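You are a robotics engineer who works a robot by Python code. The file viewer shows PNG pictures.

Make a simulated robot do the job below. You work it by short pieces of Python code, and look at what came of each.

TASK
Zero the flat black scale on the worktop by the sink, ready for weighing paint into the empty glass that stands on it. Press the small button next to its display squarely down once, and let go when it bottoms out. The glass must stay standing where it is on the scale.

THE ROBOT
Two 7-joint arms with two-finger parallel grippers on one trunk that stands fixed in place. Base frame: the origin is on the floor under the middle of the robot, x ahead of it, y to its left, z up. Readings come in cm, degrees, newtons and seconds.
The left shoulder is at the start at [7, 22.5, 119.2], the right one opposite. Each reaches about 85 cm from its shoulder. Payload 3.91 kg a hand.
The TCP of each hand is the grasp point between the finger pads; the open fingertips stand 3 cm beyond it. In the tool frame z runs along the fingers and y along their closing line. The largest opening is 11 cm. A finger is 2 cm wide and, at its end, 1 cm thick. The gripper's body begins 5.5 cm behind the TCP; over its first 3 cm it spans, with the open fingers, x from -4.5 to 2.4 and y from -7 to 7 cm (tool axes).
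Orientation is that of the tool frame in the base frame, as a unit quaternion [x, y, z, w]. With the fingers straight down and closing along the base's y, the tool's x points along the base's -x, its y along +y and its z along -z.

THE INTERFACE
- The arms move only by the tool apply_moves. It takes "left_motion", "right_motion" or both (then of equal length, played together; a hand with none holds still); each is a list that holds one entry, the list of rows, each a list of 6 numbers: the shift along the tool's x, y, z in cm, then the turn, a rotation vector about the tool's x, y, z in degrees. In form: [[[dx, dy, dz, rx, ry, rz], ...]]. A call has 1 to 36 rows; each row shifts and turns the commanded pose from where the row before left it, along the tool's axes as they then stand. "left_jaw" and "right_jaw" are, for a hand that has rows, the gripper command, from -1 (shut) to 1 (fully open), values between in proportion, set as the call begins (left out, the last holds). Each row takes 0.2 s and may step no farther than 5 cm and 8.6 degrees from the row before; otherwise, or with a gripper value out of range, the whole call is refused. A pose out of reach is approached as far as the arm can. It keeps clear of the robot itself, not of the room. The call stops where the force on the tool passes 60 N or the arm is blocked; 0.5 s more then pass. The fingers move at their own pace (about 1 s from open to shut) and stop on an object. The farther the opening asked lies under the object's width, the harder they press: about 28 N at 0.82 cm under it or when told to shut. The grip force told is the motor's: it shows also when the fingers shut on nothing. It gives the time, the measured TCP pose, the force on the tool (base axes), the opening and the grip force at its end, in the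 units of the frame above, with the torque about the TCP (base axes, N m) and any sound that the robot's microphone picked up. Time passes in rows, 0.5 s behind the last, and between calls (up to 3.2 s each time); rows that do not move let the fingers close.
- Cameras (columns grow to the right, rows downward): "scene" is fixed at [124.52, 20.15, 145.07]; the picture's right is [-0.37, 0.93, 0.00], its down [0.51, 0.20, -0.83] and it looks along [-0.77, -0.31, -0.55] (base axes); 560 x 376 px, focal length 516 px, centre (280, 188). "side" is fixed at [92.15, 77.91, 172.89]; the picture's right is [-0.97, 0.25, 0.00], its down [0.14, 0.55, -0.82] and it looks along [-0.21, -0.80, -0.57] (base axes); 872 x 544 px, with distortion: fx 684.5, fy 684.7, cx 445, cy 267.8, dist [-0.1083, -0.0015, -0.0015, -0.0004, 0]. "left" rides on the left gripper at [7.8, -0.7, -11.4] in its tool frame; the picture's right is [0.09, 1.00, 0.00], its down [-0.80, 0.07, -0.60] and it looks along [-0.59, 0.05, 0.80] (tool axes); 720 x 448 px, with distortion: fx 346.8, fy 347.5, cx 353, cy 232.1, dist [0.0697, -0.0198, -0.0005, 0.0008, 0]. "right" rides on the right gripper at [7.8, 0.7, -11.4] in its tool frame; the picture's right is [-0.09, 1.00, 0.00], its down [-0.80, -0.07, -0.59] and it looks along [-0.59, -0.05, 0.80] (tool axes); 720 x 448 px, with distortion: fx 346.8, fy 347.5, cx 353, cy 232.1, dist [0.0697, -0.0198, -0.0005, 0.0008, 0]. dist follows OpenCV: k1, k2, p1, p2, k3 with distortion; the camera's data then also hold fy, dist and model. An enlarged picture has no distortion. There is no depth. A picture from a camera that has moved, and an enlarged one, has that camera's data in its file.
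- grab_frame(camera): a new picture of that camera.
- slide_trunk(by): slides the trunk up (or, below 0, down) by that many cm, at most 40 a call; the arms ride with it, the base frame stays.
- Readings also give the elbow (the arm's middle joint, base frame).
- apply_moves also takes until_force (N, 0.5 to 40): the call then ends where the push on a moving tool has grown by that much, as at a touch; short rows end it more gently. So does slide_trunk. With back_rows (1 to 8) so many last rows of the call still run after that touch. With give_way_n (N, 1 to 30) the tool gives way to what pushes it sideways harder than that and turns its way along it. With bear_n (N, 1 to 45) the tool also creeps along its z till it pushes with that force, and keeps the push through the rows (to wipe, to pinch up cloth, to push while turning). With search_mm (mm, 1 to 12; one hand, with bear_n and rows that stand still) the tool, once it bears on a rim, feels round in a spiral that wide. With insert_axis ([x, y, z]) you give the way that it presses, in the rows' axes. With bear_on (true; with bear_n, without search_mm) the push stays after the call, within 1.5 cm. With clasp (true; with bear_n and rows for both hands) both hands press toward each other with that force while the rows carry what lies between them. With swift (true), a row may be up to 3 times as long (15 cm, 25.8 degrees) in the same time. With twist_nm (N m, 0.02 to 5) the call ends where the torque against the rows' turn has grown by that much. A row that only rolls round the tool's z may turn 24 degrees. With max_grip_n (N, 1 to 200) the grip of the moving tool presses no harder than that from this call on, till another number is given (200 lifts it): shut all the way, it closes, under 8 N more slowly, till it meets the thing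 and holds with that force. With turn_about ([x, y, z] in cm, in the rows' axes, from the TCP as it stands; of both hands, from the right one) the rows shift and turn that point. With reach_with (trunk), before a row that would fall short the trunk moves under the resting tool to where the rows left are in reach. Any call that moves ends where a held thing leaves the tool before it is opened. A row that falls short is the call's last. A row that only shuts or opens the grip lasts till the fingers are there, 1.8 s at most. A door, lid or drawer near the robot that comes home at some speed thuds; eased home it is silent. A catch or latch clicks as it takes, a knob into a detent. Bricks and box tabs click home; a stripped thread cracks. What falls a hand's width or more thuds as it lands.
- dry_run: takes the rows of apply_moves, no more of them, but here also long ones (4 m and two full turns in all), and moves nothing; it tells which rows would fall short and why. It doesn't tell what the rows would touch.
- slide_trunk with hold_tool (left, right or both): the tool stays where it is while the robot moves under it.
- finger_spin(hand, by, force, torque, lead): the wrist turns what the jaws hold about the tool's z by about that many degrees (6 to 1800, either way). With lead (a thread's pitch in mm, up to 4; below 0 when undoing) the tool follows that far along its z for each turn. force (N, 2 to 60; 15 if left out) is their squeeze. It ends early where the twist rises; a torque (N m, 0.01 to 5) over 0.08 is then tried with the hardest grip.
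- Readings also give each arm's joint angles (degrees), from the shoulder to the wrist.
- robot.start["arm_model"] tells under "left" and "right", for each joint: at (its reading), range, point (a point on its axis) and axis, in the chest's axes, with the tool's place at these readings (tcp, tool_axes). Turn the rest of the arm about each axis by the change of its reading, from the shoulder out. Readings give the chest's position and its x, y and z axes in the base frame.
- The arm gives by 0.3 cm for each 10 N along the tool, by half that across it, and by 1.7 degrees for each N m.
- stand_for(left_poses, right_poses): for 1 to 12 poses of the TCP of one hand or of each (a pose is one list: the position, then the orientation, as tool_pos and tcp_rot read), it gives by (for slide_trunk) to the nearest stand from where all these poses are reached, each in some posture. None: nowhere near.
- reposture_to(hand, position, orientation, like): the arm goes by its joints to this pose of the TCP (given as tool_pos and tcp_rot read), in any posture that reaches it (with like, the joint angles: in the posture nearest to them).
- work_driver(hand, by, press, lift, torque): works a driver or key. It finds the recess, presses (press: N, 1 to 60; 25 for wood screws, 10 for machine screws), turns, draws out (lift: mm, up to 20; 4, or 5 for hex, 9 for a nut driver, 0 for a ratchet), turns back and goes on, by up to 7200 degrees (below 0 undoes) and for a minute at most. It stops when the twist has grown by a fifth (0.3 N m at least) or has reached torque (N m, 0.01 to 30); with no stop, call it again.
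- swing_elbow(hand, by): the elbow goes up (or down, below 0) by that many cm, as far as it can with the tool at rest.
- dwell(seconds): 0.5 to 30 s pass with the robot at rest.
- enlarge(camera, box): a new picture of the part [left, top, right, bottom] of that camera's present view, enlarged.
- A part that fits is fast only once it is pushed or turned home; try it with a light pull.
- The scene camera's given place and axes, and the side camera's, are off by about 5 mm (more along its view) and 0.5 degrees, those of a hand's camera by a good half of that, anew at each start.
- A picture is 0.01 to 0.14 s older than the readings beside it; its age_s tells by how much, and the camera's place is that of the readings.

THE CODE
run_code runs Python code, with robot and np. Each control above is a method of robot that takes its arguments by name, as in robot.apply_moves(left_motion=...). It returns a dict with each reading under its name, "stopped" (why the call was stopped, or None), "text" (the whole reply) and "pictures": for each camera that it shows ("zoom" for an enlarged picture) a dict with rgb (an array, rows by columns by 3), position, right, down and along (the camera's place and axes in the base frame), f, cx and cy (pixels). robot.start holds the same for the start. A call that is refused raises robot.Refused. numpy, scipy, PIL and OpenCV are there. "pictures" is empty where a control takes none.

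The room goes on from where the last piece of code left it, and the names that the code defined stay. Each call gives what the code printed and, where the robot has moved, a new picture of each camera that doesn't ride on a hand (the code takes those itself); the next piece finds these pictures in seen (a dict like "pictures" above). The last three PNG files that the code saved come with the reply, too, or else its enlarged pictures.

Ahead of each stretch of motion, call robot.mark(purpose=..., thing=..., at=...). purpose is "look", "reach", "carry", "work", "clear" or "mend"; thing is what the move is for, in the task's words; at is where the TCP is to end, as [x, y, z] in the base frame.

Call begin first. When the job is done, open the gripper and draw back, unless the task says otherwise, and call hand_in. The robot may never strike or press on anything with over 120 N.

Request:
begin()

```text
The code runs in /workdir/runs/start0.
clock: 0.0
left_tool_pos: [56.12, 18.81, 117.36]
left_tcp_rot: [0.001, 1.0, 0.0, 0.0]
left_contact_force: [0.6, 0.7, -0.4]
left_torque: [0.0, 0.01, 0.02]
left_grip_width: 11.02
left_finger_force: 0.1
left_joint angles: [140.2, 13.3, -137.3, 68.8, -83.7, 55.3, 127.3]
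left_elbow: [26.85, 27.82, 140.85]
right_tool_pos: [52.01, -32.5, 114.78]
right_tcp_rot: [0.0, 1.0, 0.001, 0.003]
right_contact_force: [-0.2, -0.2, -0.2]
right_torque: [-0.03, 0.01, -0.03]
right_grip_width: 11.03
right_finger_force: 0.1
right_joint angles: [-32.6, 146.1, 36.0, 82.4, -83.8, 45.4, 118.6]
right_elbow: [22.39, -38.46, 139.89]
trunk travel left (down, up): [-68.7, 25.3]
chest position: [0.42, 0.05, 119.23]
chest axes: [[1.0, 0.0004, -0.0045], [-0.0004, 1.0, 0.0007], [0.0045, -0.0007, 1.0]]
at 0 s; pictures: scene, side
```

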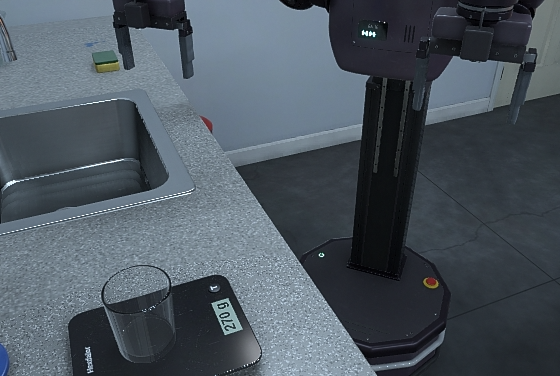

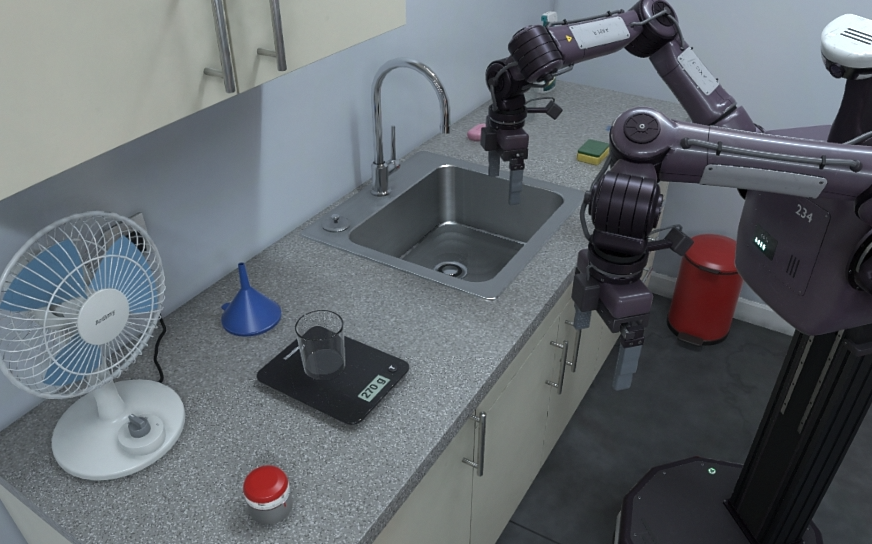

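```python
print(robot.start.keys())
for k,v in robot.start['pictures'].items(): print(k,{a:b for a,b in v.items() if a!='rgb'})
z1=robot.enlarge(camera='scene',box=[180,260,270,345])
z2=robot.enlarge(camera='side',box=[340,340,430,420])
z3=robot.enlarge(camera='side',box=[240,290,440,440])
for z in (z1,z2,z3): print({a:b for a,b in z['pictures']['zoom'].items() if a!='rgb'}, z['pictures']['zoom']['rgb'].shape)
print(robot.start['arm_model'])
```

```text
dict_keys(['stopped', 'text', 'clock', 'left_tool_pos', 'left_tcp_rot', 'left_contact_force', 'left_torque', 'left_grip_width', 'left_finger_force', 'left_joint angles', 'left_elbow', 'right_tool_pos', 'right_tcp_rot', 'right_contact_force', 'right_torque', 'right_grip_width', 'right_finger_force', 'right_joint angles', 'right_elbow', 'trunk travel left (down, up)', 'chest position', 'chest axes', 'pictures', 'arm_model'])
scene {'position': array([124.52,  20.15, 145.07]), 'right': array([-0.37 ,  0.929,  0.   ]), 'down': array([ 0.5137,  0.2046, -0.8332]), 'along': array([-0.7741, -0.3083, -0.5529]), 'f': 516.5, 'cx': 280.0, 'cy': 188.0, 'age_s': 0.089}
right {'position': array([ 44.17, -32.06, 126.14]), 'right': array([0.0871, 0.9962, 0.0041]), 'down': array([ 0.7989, -0.0723,  0.597 ]), 'along': array([ 0.595 , -0.0488, -0.8022]), 'f': 346.8, 'cx': 353.0, 'cy': 232.1, 'fy': 347.5, 'dist': array([ 0.0697, -0.0198, -0.0005,  0.0008,  0.    ]), 'model': 'radial', 'age_s': 0.092}
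left {'position': array([ 48.4 ,  17.91, 128.79]), 'right': array([-0.0889,  0.996 ,  0.0014]), 'down': array([0.7999, 0.0706, 0.596 ]), 'along': array([ 0.5936,  0.0541, -0.803 ]), 'f': 346.8, 'cx': 353.0, 'cy': 232.1, 'fy': 347.5, 'dist': array([ 0.0697, -0.0198, -0.0005,  0.0008,  0.    ]), 'model': 'radial', 'age_s': 0.086}
side {'position': array([ 92.15,  77.91, 172.89]), 'right': array([-0.9684,  0.2492,  0.    ]), 'down': array([ 0.1409,  0.5477, -0.8247]), 'along': array([-0.2056, -0.7987, -0.5655]), 'f': 684.5, 'cx': 445.0, 'cy': 267.8, 'fy': 684.7, 'dist': array([-0.1083, -0.0015, -0.0015, -0.0004,  0.    ]), 'model': 'radial', 'age_s': 0.092}
{'position': array([124.52,  20.15, 145.07]), 'right': array([-0.37 ,  0.929,  0.   ]), 'down': array([ 0.5137,  0.2046, -0.8332]), 'along': array([-0.7741, -0.3083, -0.5529]), 'f': 2284.9, 'cx': 523.3, 'cy': -318.5, 'age_s': 0.089} (376, 560, 3)
{'position': array([ 92.15,  77.91, 172.89]), 'right': array([-0.9684,  0.2492,  0.    ]), 'down': array([ 0.1409,  0.5477, -0.8247]), 'along': array([-0.2056, -0.7987, -0.5655]), 'f': 4588.3, 'cx': 841.0, 'cy': -484.5, 'age_s': 0.092} (545, 872, 3)
{'position': array([ 92.15,  77.91, 172.89]), 'right': array([-0.9684,  0.2492,  0.    ]), 'down': array([ 0.1409,  0.5477, -0.8247]), 'along': array([-0.2056, -0.7987, -0.5655]), 'f': 2434.9, 'cx': 815.8, 'cy': -79.0, 'age_s': 0.092} (545, 872, 3)
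{'left': {'at': [140.16, 13.33, -137.33, 68.84, -83.74, 55.26, 127.35], 'range': [[-66.0, 170.0], [-23.0, 147.0], [-147.0, 147.0], [2.0, 144.0], [-84.0, 84.0], [-115.0, 115.0], [-172.0, 172.0]], 'point': [[6.47, 15.58, 0.04], [6.47, 22.58, 0.03], [12.05, 24.66, 6.78], [26.4, 28.19, 21.83], [51.16, 13.94, 21.96], [54.94, 18.84, 17.72], [55.0, 18.83, 12.22]], 'axis': [[0.0, -1.0, 0.0007], [-0.7707, 0.0004, 0.6372], [-0.62, -0.2311, -0.7498], [0.4144, 0.7151, -0.563], [-0.3377, -0.4536, -0.8247], [-0.7949, 0.6067, -0.0082], [-0.0098, 0.0007, 1.0]], 'slides': [False, False, False, False, False, False, False], 'tcp': [55.13, 18.82, -1.28], 'tool_axes': [[-1.0, 0.0001, -0.0098], [0.0002, 1.0, -0.0007], [0.0098, -0.0007, -1.0]]}, 'right': {'at': [-32.64, 146.05, 35.99, 82.4, -83.84, 45.39, 118.6], 'range': [[-66.0, 170.0], [-23.0, 147.0], [-147.0, 147.0], [2.0, 144.0], [-84.0, 84.0], [-115.0, 115.0], [-172.0, 172.0]], 'point': [[6.47, -15.42, 0.06], [6.47, -22.42, 0.06], [10.47, -27.44, 6.37], [21.52, -38.18, 20.78], [48.11, -27.75, 20.43], [50.74, -32.43, 15.19], [50.82, -32.42, 9.69]], 'axis': [[0.0, -1.0, 0.0007], [-0.8444, 0.0004, 0.5356], [0.4443, -0.5579, 0.7009], [-0.2543, 0.6717, 0.6958], [0.3268, -0.6175, 0.7155], [0.8777, 0.4791, 0.0126], [0.0135, 0.0015, -0.9999]], 'slides': [False, False, False, False, False, False, False], 'tcp': [51.0, -32.4, -3.81], 'tool_axes': [[-0.9999, -0.0005, -0.0135], [-0.0005, 1.0, 0.0015], [0.0135, 0.0015, -0.9999]]}}
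at 0 s; pictures: 002_zoom.png, 003_zoom.png, 004_zoom.png
```

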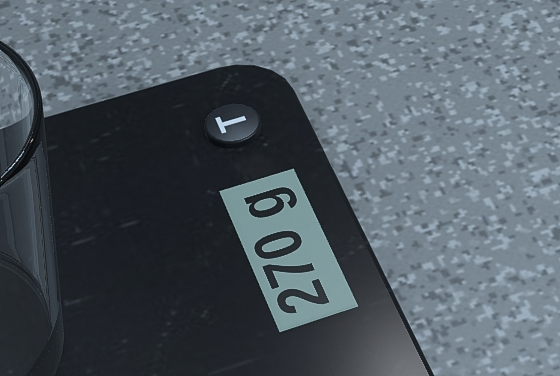

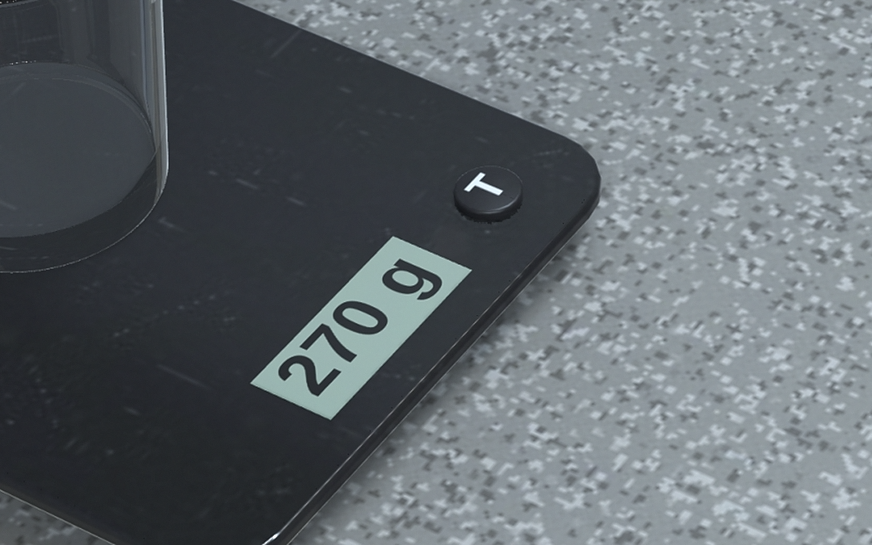

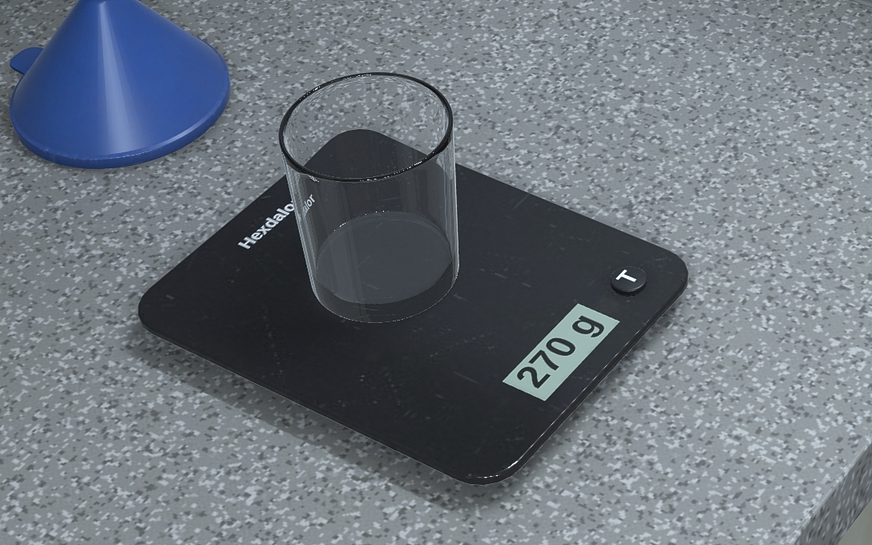

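```python
import cv2
from PIL import Image
from scipy.spatial.transform import Rotation as Rot
def ray(c,u,v):
    if 'dist' in c:
        K=np.array([[c['f'],0,c['cx']],[0,c['fy'],c['cy']],[0,0,1]])
        x,y=cv2.undistortPoints(np.array([[[u,v]]],float),K,np.array(c['dist']))[0,0]
    else: x,y=(u-c['cx'])/c['f'],(v-c['cy'])/c['f']
    d=np.array(c['along'])+x*np.array(c['right'])+y*np.array(c['down'])
    return np.array(c['position']),d/np.linalg.norm(d)
def tri(*rs):
    A=sum(np.eye(3)-np.outer(d,d) for p,d in rs); b=sum((np.eye(3)-np.outer(d,d))@p for p,d in rs)
    X=np.linalg.solve(A,b)
    return X.round(2),[round(float(np.linalg.norm(np.cross(X-p,d))),2) for p,d in rs]
def atz(r,z):
    p,d=r; return (p+d*(z-p[2])/d[2]).round(2)
def proj(c,X):
    d=np.array(X)-c['position']; q=np.array([d@c['right'],d@c['down'],d@c['along']])
    K=np.array([[c['f'],0,c['cx']],[0,c.get('fy',c['f']),c['cy']],[0,0,1]])
    return cv2.projectPoints(q[None],np.zeros(3),np.zeros(3),K,np.array(c.get('dist',np.zeros(5))))[0][0,0].round(1)
a,b,c=[z['pictures']['zoom'] for z in (z1,z2,z3)]
print('button',tri(ray(a,232,122),ray(b,488,189)))
for p,q in [((219,191),(392,236)),((293,169),(472,269)),((358,307),(331,419)),((279,332),(250,382))]:
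    print(tri(ray(a,*p),ray(b,*q)))
S=robot.start['pictures']
print('glass rim',tri(ray(S['scene'],136,285),ray(c,366,126)))
B=tri(ray(a,232,122),ray(b,488,189))[0]
print(proj(S['left'],B),proj(S['right'],B))
Image.fromarray(S['left']['rgb']).save('l.png')
u,v=proj(S['left'],B)
z4=robot.enlarge(camera='left',box=[u-70,v-45,u+50,v+35])
Image.fromarray(z4['pictures']['zoom']['rgb']).save('lz.png')
```

```text
button (array([79.27, -7.7 , 93.42]), [0.19, 0.19])
(array([81.89, -6.79, 93.25]), [0.18, 0.18])
(array([80.18, -5.13, 93.22]), [0.16, 0.16])
(array([84.38, -0.94, 93.2 ]), [0.15, 0.15])
(array([86.07, -2.64, 93.22]), [0.16, 0.16])
glass rim (array([ 90.36, -11.21, 102.46]), [0.36, 0.36])
[131.6 246.2] [563.3 284.3]
at 0 s; pictures: l.png, lz.png
```

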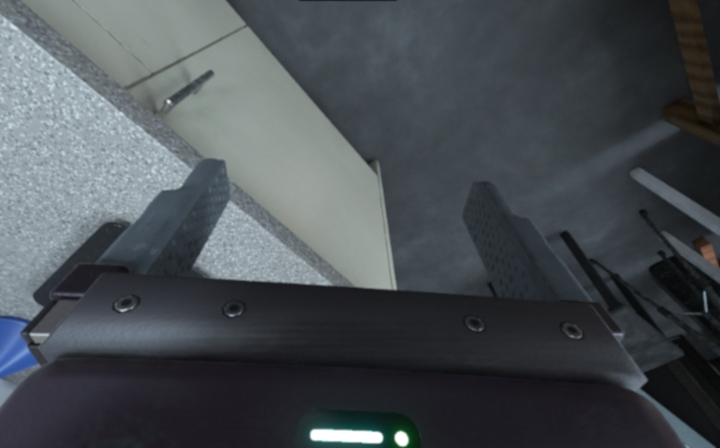

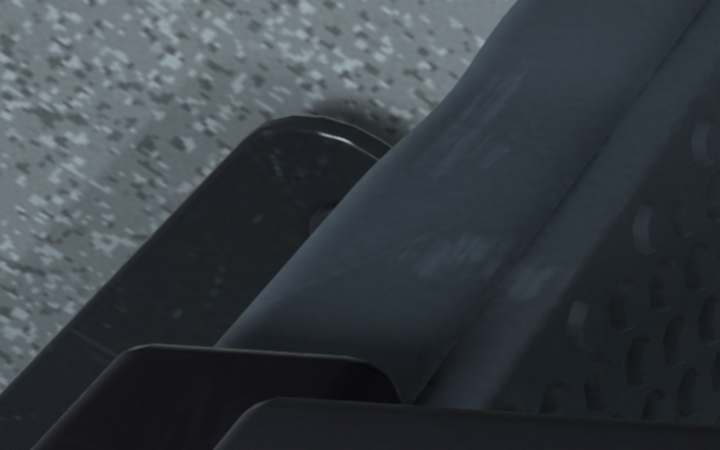

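```python
print(proj(z4['pictures']['zoom'],B))
Image.fromarray(S['right']['rgb']).save('r.png')
def quat(tilt,yaw,roll=0):
    R0=Rot.from_quat([0,1,0,0])
    return Rot.from_euler('z',yaw,degrees=True)*Rot.from_euler('y',-tilt,degrees=True)*R0*Rot.from_euler('z',roll,degrees=True)
for hand,yaw in (('right',12),('left',-23)):
  for tilt in (0,10,20,25,30,35,40,45,50):
    R=quat(tilt,yaw); zt=R.apply([0,0,1])
    poses=[list(B-3*zt+[0,0,h])+list(R.as_quat()) for h in (-0.5,4)]
    r=robot.stand_for(**{hand+'_poses':poses})
    print(hand,tilt,zt.round(2),r['text'])
```

```text
[409.5 252.6]
right 0 [ 0.  0. -1.] by: None
right 10 [ 0.17  0.04 -0.98] by: None
right 20 [ 0.33  0.07 -0.94] by: None
right 25 [ 0.41  0.09 -0.91] by: None
right 30 [ 0.49  0.1  -0.87] by: None
right 35 [ 0.56  0.12 -0.82] by: 0.0
right 40 [ 0.63  0.13 -0.77] by: 0.0
right 45 [ 0.69  0.15 -0.71] by: -10.0
right 50 [ 0.75  0.16 -0.64] by: -10.0
left 0 [ 0.  0. -1.] by: None
left 10 [ 0.16 -0.07 -0.98] by: None
left 20 [ 0.31 -0.13 -0.94] by: None
left 25 [ 0.39 -0.17 -0.91] by: None
left 30 [ 0.46 -0.2  -0.87] by: None
left 35 [ 0.53 -0.22 -0.82] by: None
left 40 [ 0.59 -0.25 -0.77] by: None
left 45 [ 0.65 -0.28 -0.71] by: None
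left 50 [ 0.71 -0.3  -0.64] by: -10.0
at 0 s; pictures: scene, side, r.png
```

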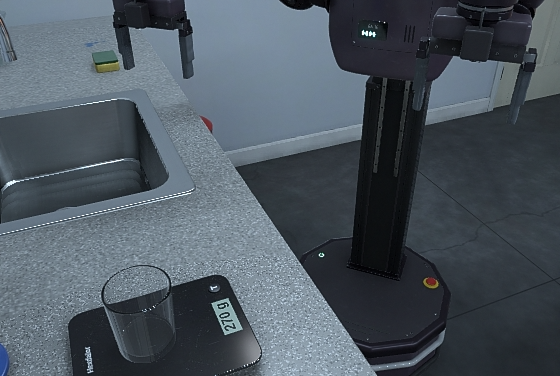

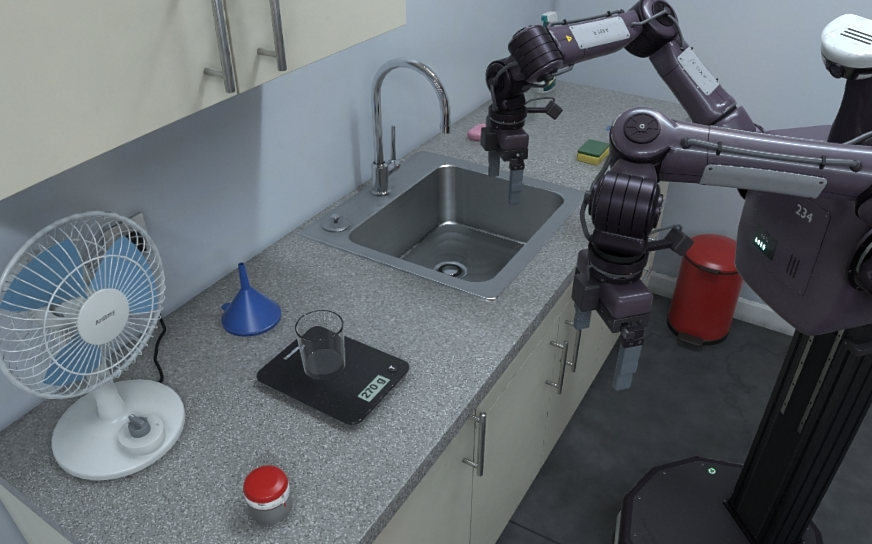

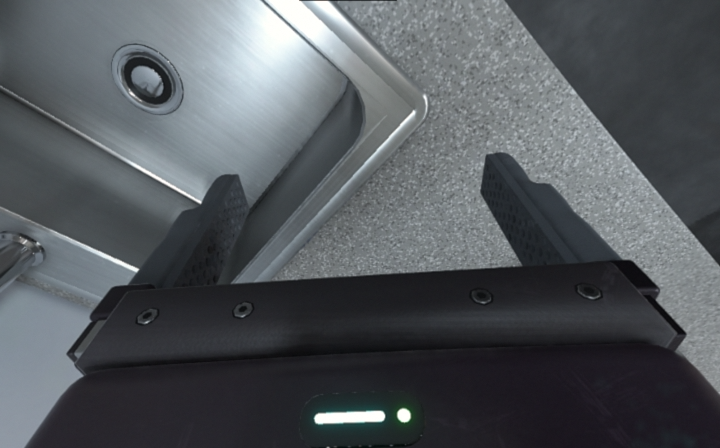

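```python
def rows_from(poses):
    out=[]
    for (p0,R0),(p1,R1) in zip(poses[:-1],poses[1:]):
        out.append([float(x) for x in list(R0.inv().apply(np.array(p1)-p0))+list((R0.inv()*R1).as_rotvec(degrees=True))])
    return out
P0=np.array(robot.start['right_tool_pos']);R0=Rot.from_quat(robot.start['right_tcp_rot'])
for yaw in (5,12,20):
  for tilt in (32,34,36,38,40,43):
    R=quat(tilt,yaw); P=B-R.apply([0.7,0,3])
    r=robot.dry_run(right_motion=[rows_from([(P0,R0),(P+[0,0,4],R),(P+[0,0,-0.7],R),(P+[1,0,-0.7],R)])])
    print(yaw,tilt,r['text'])
print(proj(S['side'],P0),proj(S['scene'],P0))
f1=robot.enlarge(camera='side',box=[470,140,550,215])
f2=robot.enlarge(camera='scene',box=[105,20,215,90])
f3=robot.enlarge(camera='side',box=[560,290,680,400])
```

```text
5 32 right hand would fall short: row 1, 2, 3 (row 1: joint 2, 5 at its end (1 is at the shoulder); short by 26.8 cm and 22.0 degrees; another posture of the arm reaches the last pose; with reach_with the robot looks for a place from which the rows are in reach)
5 34 right hand would fall short: row 1, 2, 3 (row 1: joint 2, 5 at its end (1 is at the shoulder); short by 25.4 cm and 22.0 degrees; another posture of the arm reaches the last pose; with reach_with the robot looks for a place from which the rows are in reach)
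5 36 right hand would fall short: row 1, 2, 3 (row 1: joint 2, 5 at its end (1 is at the shoulder); short by 23.8 cm and 22.0 degrees; another posture of the arm reaches the last pose; with reach_with the robot looks for a place from which the rows are in reach)
5 38 right hand would fall short: row 1, 2, 3 (row 1: joint 1, 2, 5 at its end (1 is at the shoulder); short by 22.4 cm and 22.0 degrees; another posture of the arm reaches the last pose; with reach_with the robot looks for a place from which the rows are in reach)
5 40 right hand would fall short: row 1, 2, 3 (row 1: joint 1, 2, 5 at its end (1 is at the shoulder); short by 21.9 cm and 23.0 degrees; another posture of the arm reaches the last pose; with reach_with the robot looks for a place from which the rows are in reach)
5 43 right hand would fall short: row 1, 2, 3 (row 1: joint 1, 2 at its end (1 is at the shoulder); short by 20.0 cm and 21.0 degrees; another posture of the arm reaches the last pose; with reach_with the robot looks for a place from which the rows are in reach)
12 32 right hand would fall short: row 1, 2, 3 (row 1: joint 2, 5 at its end (1 is at the shoulder); short by 25.6 cm and 22.0 degrees; another posture of the arm reaches the last pose; with reach_with the robot looks for a place from which the rows are in reach)
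12 34 right hand would fall short: row 1, 2, 3 (row 1: joint 2, 5 at its end (1 is at the shoulder); short by 24.3 cm and 22.0 degrees; another posture of the arm reaches the last pose; with reach_with the robot looks for a place from which the rows are in reach)
12 36 right hand would fall short: row 1, 2, 3 (row 1: joint 1, 2, 5 at its end (1 is at the shoulder); short by 22.7 cm and 22.0 degrees; another posture of the arm reaches the last pose; with reach_with the robot looks for a place from which the rows are in reach)
12 38 right hand would fall short: row 1, 2, 3 (row 1: joint 1, 2, 5 at its end (1 is at the shoulder); short by 21.8 cm and 22.0 degrees; another posture of the arm reaches the last pose; with reach_with the robot looks for a place from which the rows are in reach)
12 40 right hand would fall short: row 1, 2, 3 (row 1: joint 1, 2 at its end (1 is at the shoulder); short by 20.4 cm and 22.0 degrees; another posture of the arm reaches the last pose; with reach_with the robot looks for a place from which the rows are in reach)
12 43 right hand would fall short: row 1, 2, 3 (row 1: joint 1, 2 at its end (1 is at the shoulder); short by 18.9 cm and 22.0 degrees; another posture of the arm reaches the last pose; with reach_with the robot looks for a place from which the rows are in reach)
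20 32 right hand would fall short: row 1, 2, 3 (row 1: joint 2, 5 at its end (1 is at the shoulder); short by 24.3 cm and 23.0 degrees; another posture of the arm reaches the last pose; with reach_with the robot looks for a place from which the rows are in reach)
20 34 right hand would fall short: row 1, 2, 3 (row 1: joint 1, 2, 5 at its end (1 is at the shoulder); short by 23.0 cm and 22.0 degrees; another posture of the arm reaches the last pose; with reach_with the robot looks for a place from which the rows are in reach)
20 36 right hand would fall short: row 1, 2, 3 (row 1: joint 1, 2, 5 at its end (1 is at the shoulder); short by 22.3 cm and 23.0 degrees; another posture of the arm reaches the last pose; with reach_with the robot looks for a place from which the rows are in reach)
20 38 right hand would fall short: row 1, 2, 3 (row 1: joint 1, 2 at its end (1 is at the shoulder); short by 20.6 cm and 22.0 degrees; another posture of the arm reaches the last pose; with reach_with the robot looks for a place from which the rows are in reach)
20 40 right hand would fall short: row 1, 2, 3 (row 1: joint 1, 2 at its end (1 is at the shoulder); short by 19.4 cm and 22.0 degrees; another posture of the arm reaches the last pose; with reach_with the robot looks for a place from which the rows are in reach)
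20 43 right hand would fall short: row 1, 2, 3 (row 1: joint 1, 2 at its end (1 is at the shoulder); short by 17.6 cm and 22.0 degrees; another posture of the arm reaches the last pose; with reach_with the robot looks for a place from which the rows are in reach)
[505.  171.6] [152.   55.9]
at 0 s; pictures: scene, side, 043_zoom.png, 044_zoom.png, 045_zoom.png
```

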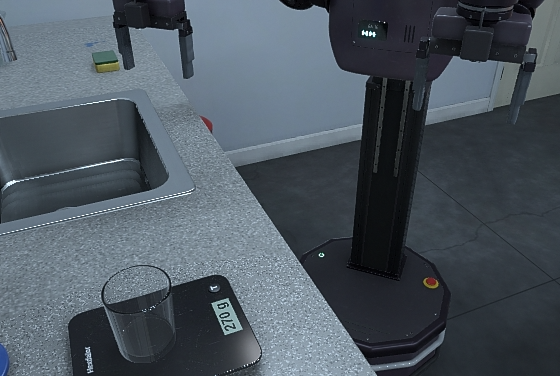

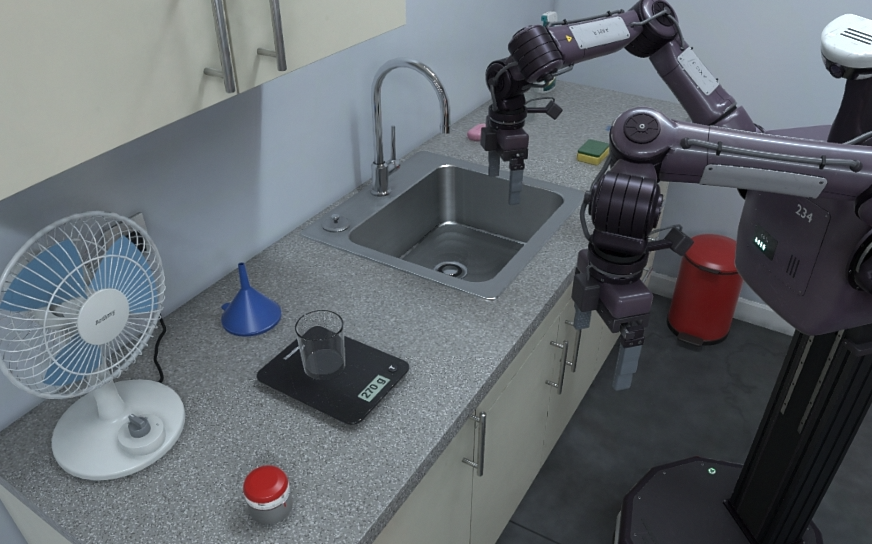

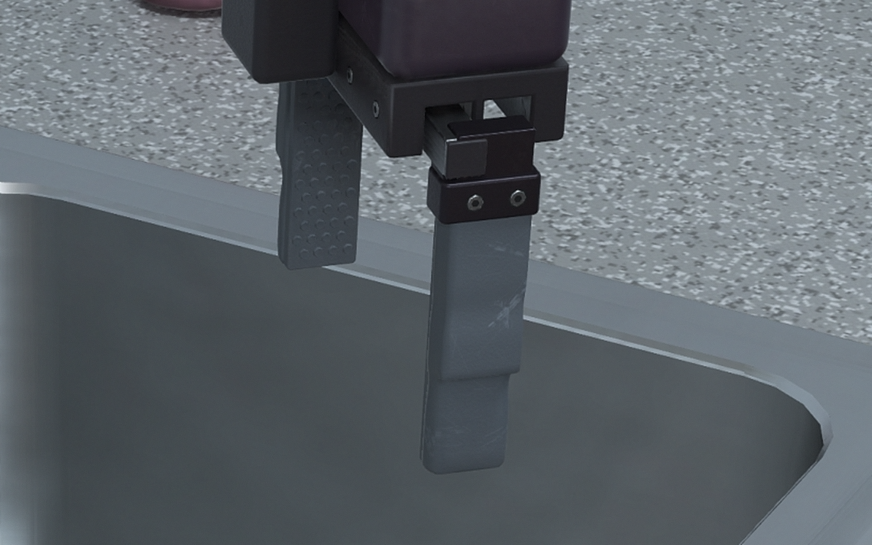

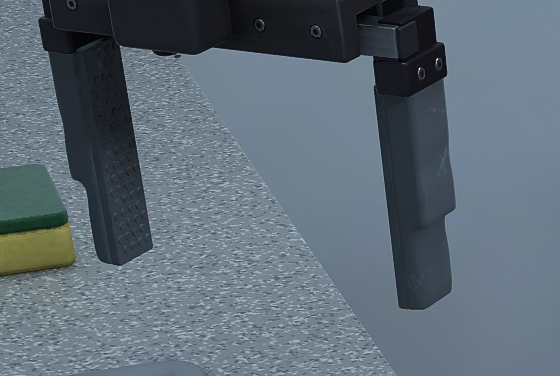

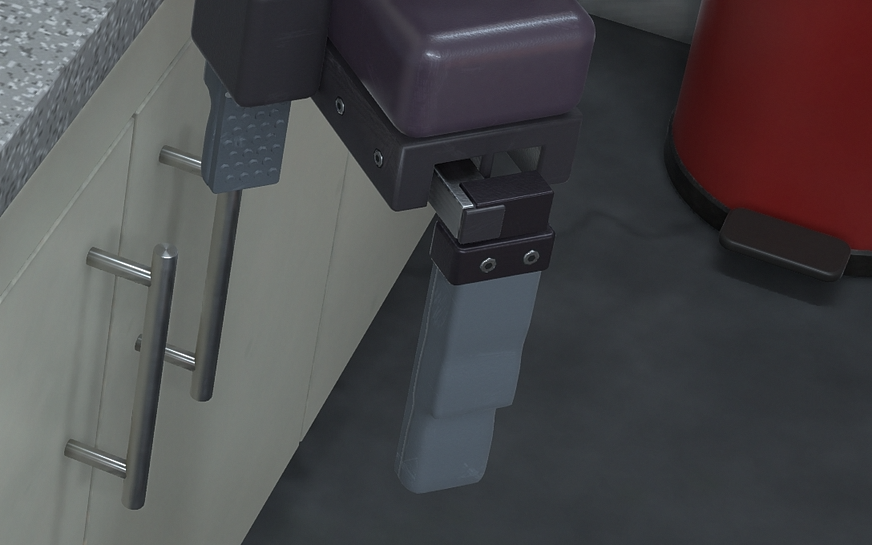

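```python
from scipy.optimize import least_squares
AM=robot.start['arm_model']; CP=np.array(robot.start['chest position']); CA=np.array(robot.start['chest axes']).T
def fk(h,q,dz=0,full=False):
    m=AM[h]; R=np.eye(3); t=np.zeros(3); pts=[]
    for i in range(7):
        p=np.array(m['point'][i]); ax=np.array(m['axis'][i]); ax=ax/np.linalg.norm(ax)
        pts.append(CP+[0,0,dz]+CA@(R@p+t))
        Ri=Rot.from_rotvec(ax*np.radians(q[i]-m['at'][i])).as_matrix()
        t=t+R@(p-Ri@p); R=R@Ri
    P=CP+[0,0,dz]+CA@(R@np.array(m['tcp'])+t); RR=Rot.from_matrix(CA@R@np.array(m['tool_axes']).T)
    return (P,RR,np.array(pts)) if full else (P,RR)
print(fk('right',AM['right']['at'])[0],fk('right',AM['right']['at'])[1].as_quat())
def ik(h,P,R,q0,dz=0,w=1e-4):
    lo,hi=np.array(AM[h]['range']).T
    q0=np.clip(q0,lo+.1,hi-.1)
    def f(q):
        p,r=fk(h,q,dz); return np.r_[p-P,(r*R.inv()).as_rotvec(degrees=True)*0.5,w*(q-q0)]
    s=least_squares(f,q0,bounds=(lo,hi),max_nfev=60); return s.x,np.linalg.norm(s.fun[:6])
rng=np.random.default_rng(0)
lo,hi=np.array(AM['right']['range']).T
for tilt in (33,36):
    R=quat(tilt,12); P=B-R.apply([0.9,0,3])
    for k in range(10):
        q,e=ik('right',P,R,np.r_[80,0,rng.uniform(lo,hi)[2:]])
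        print(tilt,q.round(0),round(e,2),fk('right',q,full=True)[2][3].round(0))
PL=np.array(robot.start['left_tool_pos']);RL=Rot.from_quat(robot.start['left_tcp_rot'])
for tilt in (50,55,60):
    R=quat(tilt,-23); P=B-R.apply([0.9,0,3])
    print(tilt,robot.dry_run(left_motion=[rows_from([(PL,RL),(P+[0,0,14],R),(P+[0,0,9.3],R)])])['text'])
for n,uv in dict(tapbase=(381,193),sinkcorner=(492,297),sponge=(593,155),funnel=(251,318)).items(): print(n,atz(ray(S['side'],*uv),91))
```

```text
[ 51.415815 -32.326933 115.16782 ] [-4.45938310e-04  9.99989168e-01  1.10188527e-03  4.50019680e-03]
33 [  93.   -2. -112.   23.  -52.   11.  113.] 0.0 [ 37. -19. 120.]
33 [ 92. -23. 147.   2. -84. 111. 109.] 24.05 [ 35. -12. 119.]
33 [  98.  -21.  133.   31.   43.   20. -131.] 0.0 [ 35. -13. 122.]
33 [ 92. -23. 147.   2. -84. 111. 109.] 24.05 [ 35. -12. 119.]
33 [ 63.  -4. -13.  39. -25. -66.  27.] 0.0 [ 35. -20. 108.]
33 [ 101.  -20.  142.   34.   37.   23. -138.] 0.0 [ 35. -13. 123.]
33 [ 119.   -5. -147.   71.  -33.    4. -172.] 15.48 [ 34. -19. 132.]
33 [ 119.   -5. -147.   71.  -33.    4. -172.] 15.48 [ 34. -19. 132.]
33 [ 119.   -5. -147.   71.  -33.    4. -172.] 15.48 [ 34. -19. 132.]
33 [ 87. -20.  71.  13.  56. -18. -84.] 0.0 [ 36. -14. 118.]
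36 [ 70.   3. -34.  36. -46. -51.  58.] 0.0 [ 36. -23. 110.]
36 [ 80.   5. -61.  30. -54. -30.  80.] 0.0 [ 37. -23. 115.]
36 [-66. 147.  52.  85. -29.  -2. 132.] 12.37 [ 31. -37. 129.]
36 [113. -18. 147.  70.  44.  -9. 172.] 17.63 [ 34. -14. 129.]
36 [  83.    2. -147.    2.   25.   62. -172.] 19.42 [ 37. -23. 114.]
36 [ 89. -12.  89.   2.  54.  -1. -91.] 1.05 [ 37. -18. 119.]
36 [113. -18. 147.  70.  44.  -9. 172.] 17.63 [ 34. -14. 129.]
36 [ 57. -11.  -4.  47.   6. -68.  -8.] 0.0 [ 33. -16. 105.]
36 [  97.    3. -121.   37.  -44.   10.  125.] 0.0 [ 37. -22. 122.]
36 [  93.    2. -147.    2.   84.  106. -114.] 24.72 [ 37. -23. 119.]
50 every row is in reach
55 every row is in reach
60 every row is in reach
tapbase [ 69.7  -74.06  91.  ]
sinkcorner [ 55.87 -25.45  91.  ]
sponge [  8.09 -81.66  91.  ]
funnel [102.85 -30.47  91.  ]
at 0 s; pictures: scene, side
```

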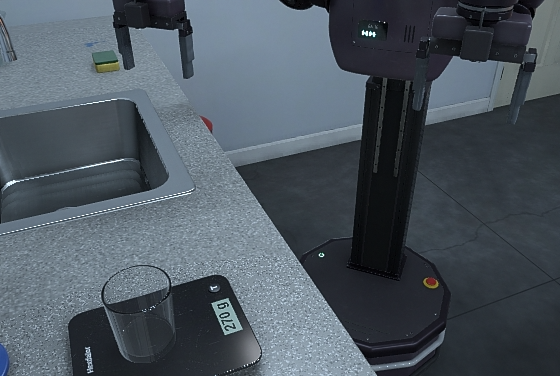

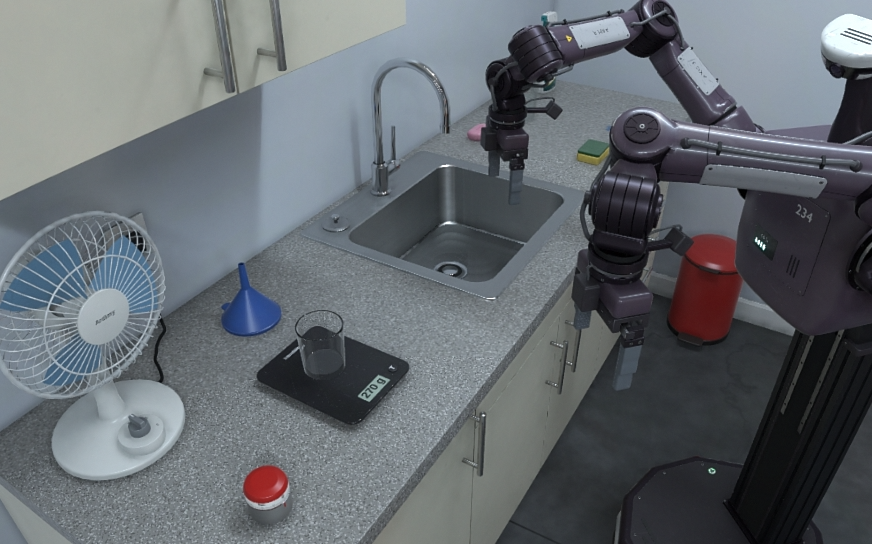

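```python
F1,F2,F3=[f['pictures']['zoom'] for f in (f1,f2,f3)]
for loc,o1,o2 in (([0,-5.5,3],(322,266),(137,256)),([0,6.4,3],(466,471),(435,300))):
    X=P0+R0.apply(loc); print(X.round(2),proj(F1,X),o1,proj(F2,X),o2,tri(ray(F1,*o1),ray(F2,*o2)))
print(proj(F3,PL+RL.apply([0,-5.5,3])),(247,187),proj(F3,PL+RL.apply([0,6.4,3])),(445,488))
print('spout', atz(ray(S['side'],447,130),108), atz(ray(S['side'],447,130),113))
R=quat(35,12); Ph=B-R.apply([0.9,0,3])+[-2,-0.4,8]
q0=np.array(AM['right']['at'])
for j3 in (-120,-90,-60,-30,0,30):
    q,e=ik('right',Ph,R,np.array([85,0,j3,40,-45,-10,-j3+10]),w=1e-3)
    path=[fk('right',q0+(q-q0)*s,full=True) for s in np.linspace(0,1,11)]
    d=(Ph-P0)/np.linalg.norm(Ph-P0)
    print(q.round(0),round(e,2),'dev',max(np.linalg.norm(np.cross(p[0]-P0,d)) for p in path).round(1),'minz',min(p[0][2] for p in path).round(1))
    print('   ',[p[0].round(0).tolist() for p in path[1::2]])
```

```text
[ 52.03 -37.99 111.77] [328.3 243.4] (322, 266) [117.4 256.7] (137, 256) (array([ 52.69, -36.55, 112.07]), [0.17, 0.17])
[ 52.03 -26.09 111.79] [472.  446.4] (466, 471) [412.8 303. ] (435, 300) (array([ 52.69, -24.71, 112.15]), [0.2, 0.2])
[253.2 173. ] (247, 187) [449.4 467.3] (445, 488)
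spout [ 53.61 -69.88 108.  ] [ 56.58 -58.49 113.  ]
[ 105.    8. -112.   45.  -55.    8.  122.] 0.0 dev 32.1 minz 84.7
    [[49.0, -46.0, 118.0], [43.0, -61.0, 106.0], [49.0, -53.0, 89.0], [62.0, -31.0, 85.0], [72.0, -14.0, 94.0]]
[ 96.   9. -87.  40. -64. -10. 106.] 0.0 dev 32.5 minz 85.7
    [[50.0, -46.0, 118.0], [44.0, -62.0, 109.0], [49.0, -57.0, 91.0], [62.0, -37.0, 86.0], [73.0, -16.0, 95.0]]
[ 88.   9. -63.  37. -67. -29.  92.] 0.0 dev 33.3 minz 87.1
    [[51.0, -46.0, 119.0], [45.0, -63.0, 111.0], [49.0, -61.0, 94.0], [63.0, -42.0, 87.0], [74.0, -19.0, 96.0]]
[ 79.   6. -37.  39. -65. -51.  76.] 0.0 dev 34.2 minz 88.7
    [[51.0, -45.0, 119.0], [47.0, -64.0, 114.0], [50.0, -65.0, 97.0], [64.0, -47.0, 89.0], [75.0, -21.0, 96.0]]
[ 67.  -1. -12.  48. -48. -73.  48.] 0.0 dev 35.3 minz 90.7
    [[53.0, -44.0, 119.0], [50.0, -63.0, 116.0], [53.0, -67.0, 101.0], [66.0, -52.0, 91.0], [76.0, -24.0, 96.0]]
[ 60.  -7.  -6.  56. -20. -81.  18.] 0.0 dev 36.5 minz 92.5
    [[54.0, -44.0, 119.0], [53.0, -63.0, 117.0], [56.0, -69.0, 104.0], [68.0, -55.0, 93.0], [77.0, -25.0, 97.0]]
at 0 s; pictures: none, as the robot has not moved
```

```python
def corr(obs):
    A=[ray(c,*uv)[1] for c,uv,X in obs]; T=[(X-c['position'])/np.linalg.norm(X-c['position']) for c,uv,X in obs]
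    return Rot.from_rotvec(np.mean([np.cross(u,v) for u,v in zip(A,T)],0))
Xa,Xb=P0+R0.apply([0,-5.5,3]),P0+R0.apply([0,6.4,3])
Cside=corr([(F1,(322,266),Xa),(F1,(466,471),Xb),(F3,(247,187),PL+RL.apply([0,-5.5,3])),(F3,(445,488),PL+RL.apply([0,6.4,3]))])
Cscene=corr([(F2,(137,256),Xa),(F2,(435,300),Xb)])
def cr(C,c,u,v):
    p,d=ray(c,u,v); return p,C.apply(d)
B1,res=tri(cr(Cscene,a,232,122),cr(Cside,b,488,189)); print(B1,res)
RT=quat(33,11); Pb=B1-RT.apply([0.9,0,3]); Ph=Pb+[-7,-1.5,12]
qb,e=ik('right',Pb-[0,0,.5],RT,np.array([95,3,-105,35,-55,3,115]),w=1e-3); print(qb.round(0),e)
qh,e=ik('right',Ph,RT,qb,w=1e-3); print(Ph,qh.round(0),e)
robot.mark(purpose='reach',thing='small button next to the display of the scale',at=[float(x) for x in Ph])
try:
    r=robot.reposture_to(hand='right',position=[float(x) for x in Ph],orientation=[float(x) for x in RT.as_quat()],like=[float(x) for x in qh]); print(r['text'])
except robot.Refused as ex: print('refused',ex)
```

```text
[79.02 -8.53 93.07] [0.04, 0.04]
[  92.    0. -108.   26.  -52.    7.  112.] 0.00018321077531668694
[ 71.1570382  -10.19774278 108.07618684] [104.  20. -93.  61. -69.  -6. 120.] 0.0018270418904514096
clock: 6.1
left_tool_pos: [56.15, 18.86, 117.35]
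left_tcp_rot: [0.001, 1.0, 0.0, 0.0]
left_contact_force: [-0.4, -0.3, -0.6]
left_torque: [0.03, 0.01, 0.04]
left_grip_width: 11.02
left_finger_force: 0.0
left_joint angles: [140.1, 13.4, -137.1, 68.8, -84.1, 55.1, 127.2]
left_elbow: [26.85, 27.82, 140.85]
right_tool_pos: [71.14, -10.2, 107.98]
right_tcp_rot: [-0.093, 0.955, 0.026, 0.282]
right_contact_force: [0.2, -0.4, -0.6]
right_torque: [0.0, 0.01, -0.02]
right_grip_width: 11.03
right_finger_force: 0.1
right_joint angles: [102.8, 20.5, -89.5, 62.2, -71.6, -8.8, 119.7]
right_elbow: [35.18, -31.16, 125.74]
trunk travel left (down, up): [-68.7, 25.3]
chest position: [0.64, -0.0, 119.19]
chest axes: [[1.0, 0.0, -0.0051], [0.0, 1.0, 0.0], [0.0051, 0.0, 1.0]]
at 6 s; pictures: scene, side
```

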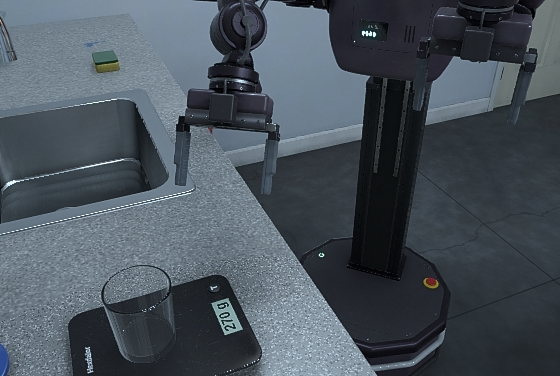

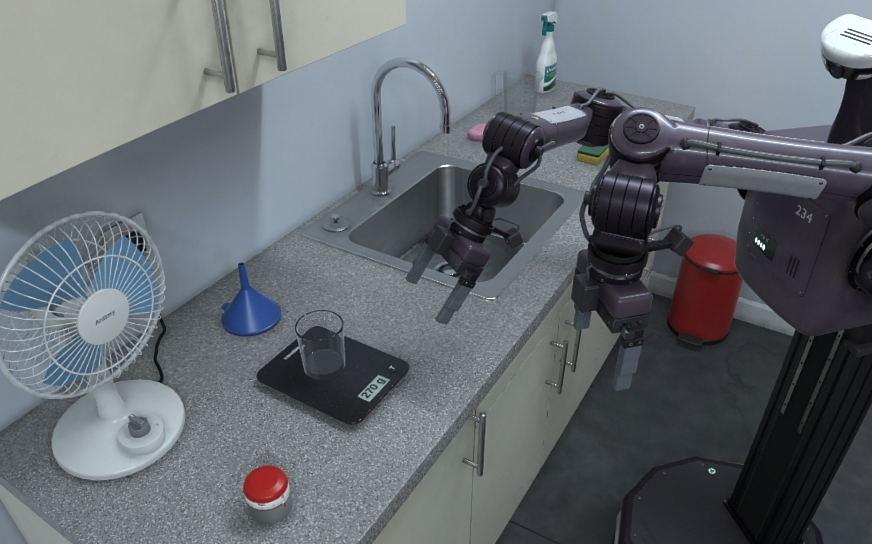

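```python
P1=np.array(r['right_tool_pos']);R1=Rot.from_quat(r['right_tcp_rot'])
h1=robot.grab_frame(camera='right')['pictures']['right']
u,v=proj(h1,B1);print(u,v)
H1=robot.enlarge(camera='right',box=[u-60,v-37,u+60,v+37])['pictures']['zoom']; print(proj(H1,B1))
G1=robot.enlarge(camera='side',box=[380,250,500,330])['pictures']['zoom']
G2=robot.enlarge(camera='scene',box=[165,135,285,210])['pictures']['zoom']
for loc in ([-.9,-6,3],[-.9,6,3]):
    X=P1+R1.apply(loc); print(proj(G1,X),proj(G2,X))
Image.fromarray(np.vstack([h1['rgb'],H1['rgb']])).save('h1.png');Image.fromarray(G1['rgb']).save('g1.png');Image.fromarray(G2['rgb']).save('g2.png')
for tilt in (28,29,30,31,32,33):
    R=quat(tilt,11); P=B1-R.apply([0.9,0,3])
    print(tilt,robot.dry_run(right_motion=[rows_from([(P1,R1),(P+[0,0,2.5],R),(P+[0,0,-0.8],R),(P+[0.4,0,-0.8],R)])])['text'])
```

```text
354.0 77.0
[360.2 222.5]
[215.6 180.8] [ 36.6 247.9]
[418.7 452.7] [432.8 291.1]
28 every row is in reach
29 every row is in reach
30 every row is in reach
31 every row is in reach
32 every row is in reach
33 every row is in reach
at 6 s; pictures: scene, side, h1.png, g1.png, g2.png
```

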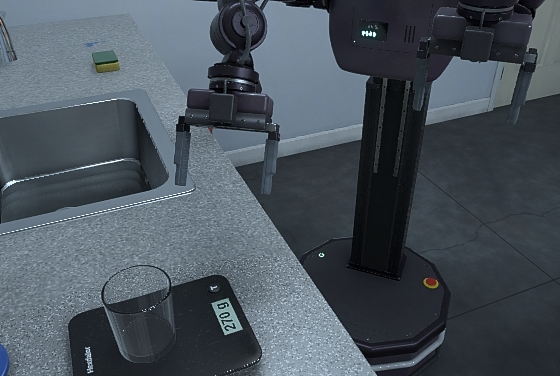

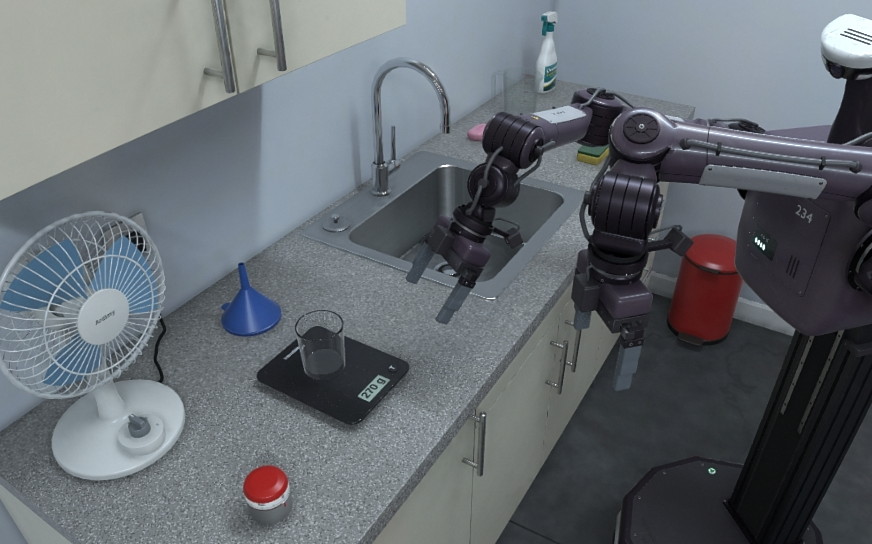

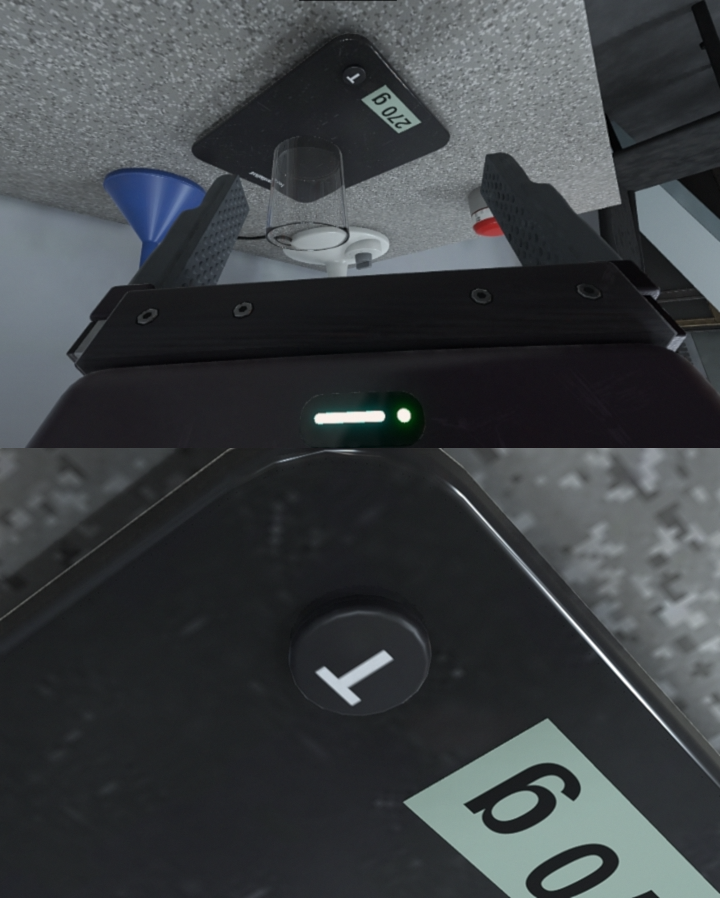

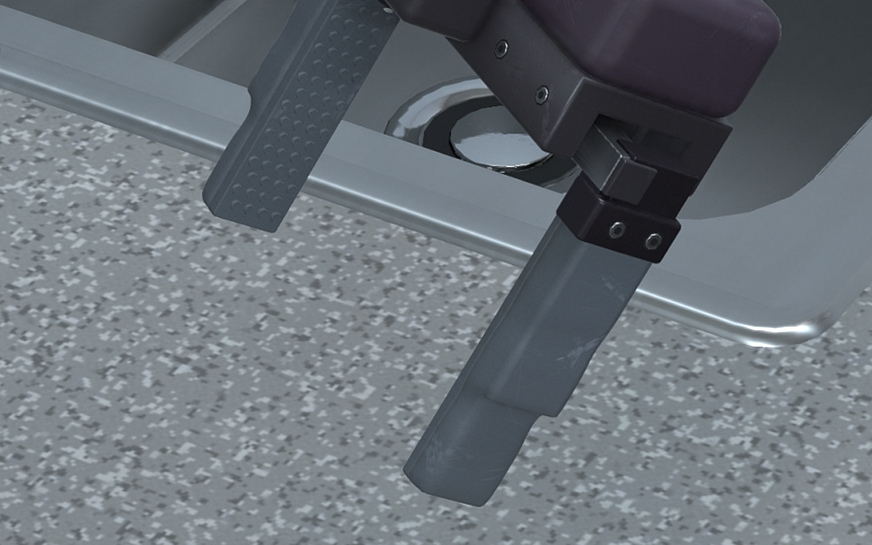

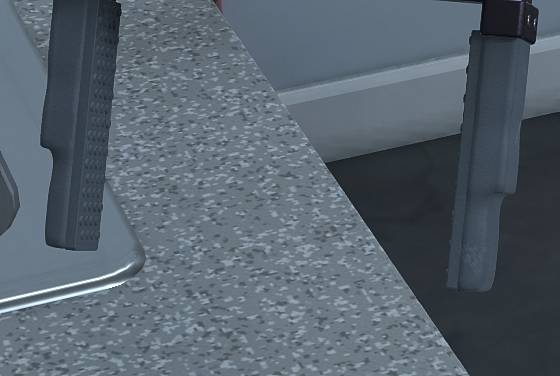

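```python
B2,res=tri(cr(Cscene,a,232,122),cr(Cside,b,488,189),ray(H1,360,215)); print(B2,res)
print('display corner',tri(cr(Cscene,a,219,191),cr(Cside,b,392,236),ray(H1,403,801-448)),tri(cr(Cscene,a,293,169),cr(Cside,b,472,269),ray(H1,549,718-448)))
qn=np.array(r['right_joint angles']); off=P1-fk('right',qn)[0]; print('model offset',off)
for tilt in (26,27,28,29,30,31,33):
    R=quat(tilt,11); P=B2-R.apply([0.9,0,3])-[0,0,.5]
    q,e=ik('right',P-off,R,qb,w=1e-3); pts=fk('right',q,full=True)[2]
    print(tilt,q.round(0),round(e,2),np.linalg.norm(pts[5]-pts[1]).round(2),robot.dry_run(right_motion=[rows_from([(P1,R1),(P+[0,0,3],R),(P,R)])])['text'])
```

```text
[78.98 -8.55 93.02] [0.03, 0.06, 0.03]
display corner (array([81.61, -7.63, 92.83]), [0.05, 0.08, 0.04]) (array([79.91, -5.92, 92.85]), [0.06, 0.08, 0.04])
model offset [ 0.6474941  -0.2388929  -0.44324352]
26 [  93.  -11. -146.   15.  -42.   40.  135.] 0.0 64.25 every row is in reach
27 [  94.  -10. -139.   15.  -46.   35.  129.] 0.0 63.92 every row is in reach
28 [  93.   -9. -131.   15.  -50.   29.  123.] 0.0 63.59 every row is in reach
29 [  93.   -7. -122.   15.  -53.   22.  117.] 0.0 63.26 every row is in reach
30 [  93.   -5. -113.   18.  -55.   14.  112.] 0.0 62.94 every row is in reach
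31 [  93.   -1. -109.   24.  -55.    9.  112.] 0.0 62.62 every row is in reach
33 [  93.    3. -107.   32.  -53.    4.  114.] 0.0 62.01 every row is in reach
at 6 s; pictures: scene, side
```

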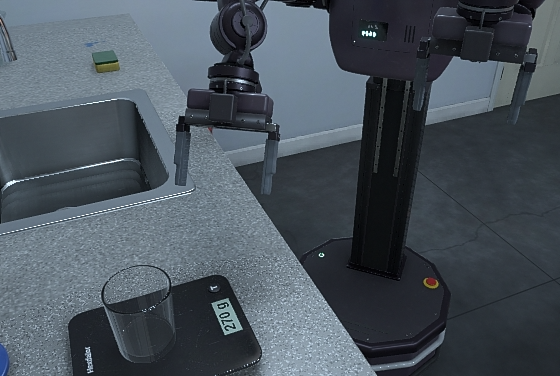

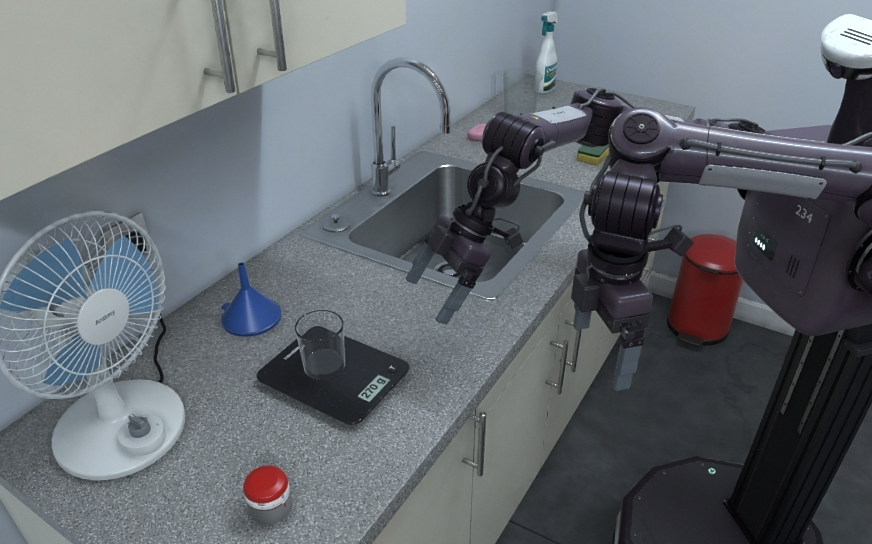

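```python
RT=quat(29,11); TIP=np.array([0.9,0,3]); Pb=B2-RT.apply(TIP); P2=Pb+[0,0,1.5]
n=10; poses=[]
ctrl=P2+[0,0,5]
for i in range(n+1):
    t=i/n; s=t*t*(3-2*t)
    poses.append(((1-s)**2*P1+2*s*(1-s)*ctrl+s*s*P2, R1*Rot.from_rotvec((R1.inv()*RT).as_rotvec()*s)))
robot.mark(purpose='reach',thing='small button next to the display of the scale',at=[float(x) for x in P2])
r=robot.apply_moves(right_motion=[rows_from(poses)],right_jaw=-1); print(r['text']); print(P2)
Pn=np.array(r['right_tool_pos']);Rn=Rot.from_quat(r['right_tcp_rot']); print('tip',Pn+Rn.apply(TIP))
h2=robot.grab_frame(camera='right')['pictures']['right'];u,v=proj(h2,B2)
H2=robot.enlarge(camera='right',box=[u-80,v-30,u+80,v+70])['pictures']['zoom']; print(proj(H2,B2),proj(H2,Pn+Rn.apply(TIP)))
G3=robot.enlarge(camera='side',box=[350,325,450,390])['pictures']['zoom']
G4=robot.enlarge(camera='scene',box=[170,240,260,305])['pictures']['zoom']
```

```text
clock: 8.7
left_tool_pos: [56.23, 18.77, 117.32]
left_tcp_rot: [0.001, 1.0, 0.0, 0.0]
left_contact_force: [0.3, -1.4, -0.9]
left_torque: [0.04, -0.02, 0.0]
left_grip_width: 11.02
left_finger_force: 0.1
left_joint angles: [140.2, 13.4, -137.1, 68.8, -84.1, 55.1, 127.2]
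left_elbow: [26.85, 27.82, 140.85]
right_tool_pos: [78.7, -8.45, 97.57]
right_tcp_rot: [-0.092, 0.964, 0.024, 0.25]
right_contact_force: [0.3, 0.2, 0.6]
right_torque: [0.02, 0.04, 0.02]
right_grip_width: 0.0
right_finger_force: 20.0
right_joint angles: [94.6, -8.4, -125.4, 14.0, -53.1, 25.7, 118.5]
right_elbow: [36.34, -16.53, 120.65]
right joints allow a turn about the tool's z of: [50.0, -310.0]
trunk travel left (down, up): [-68.7, 25.3]
chest position: [0.56, 0.14, 119.16]
chest axes: [[1.0, 0.0, -0.0054], [0.0, 1.0, -0.0006], [0.0054, 0.0006, 1.0]]
[78.32498853 -8.67732133 97.58018778]
tip [79.35918372 -8.3221293  94.51073115]
[359.7 134.1] [384.1 277.7]
at 9 s; pictures: scene, side, 074_zoom.png, 075_zoom.png, 076_zoom.png
```

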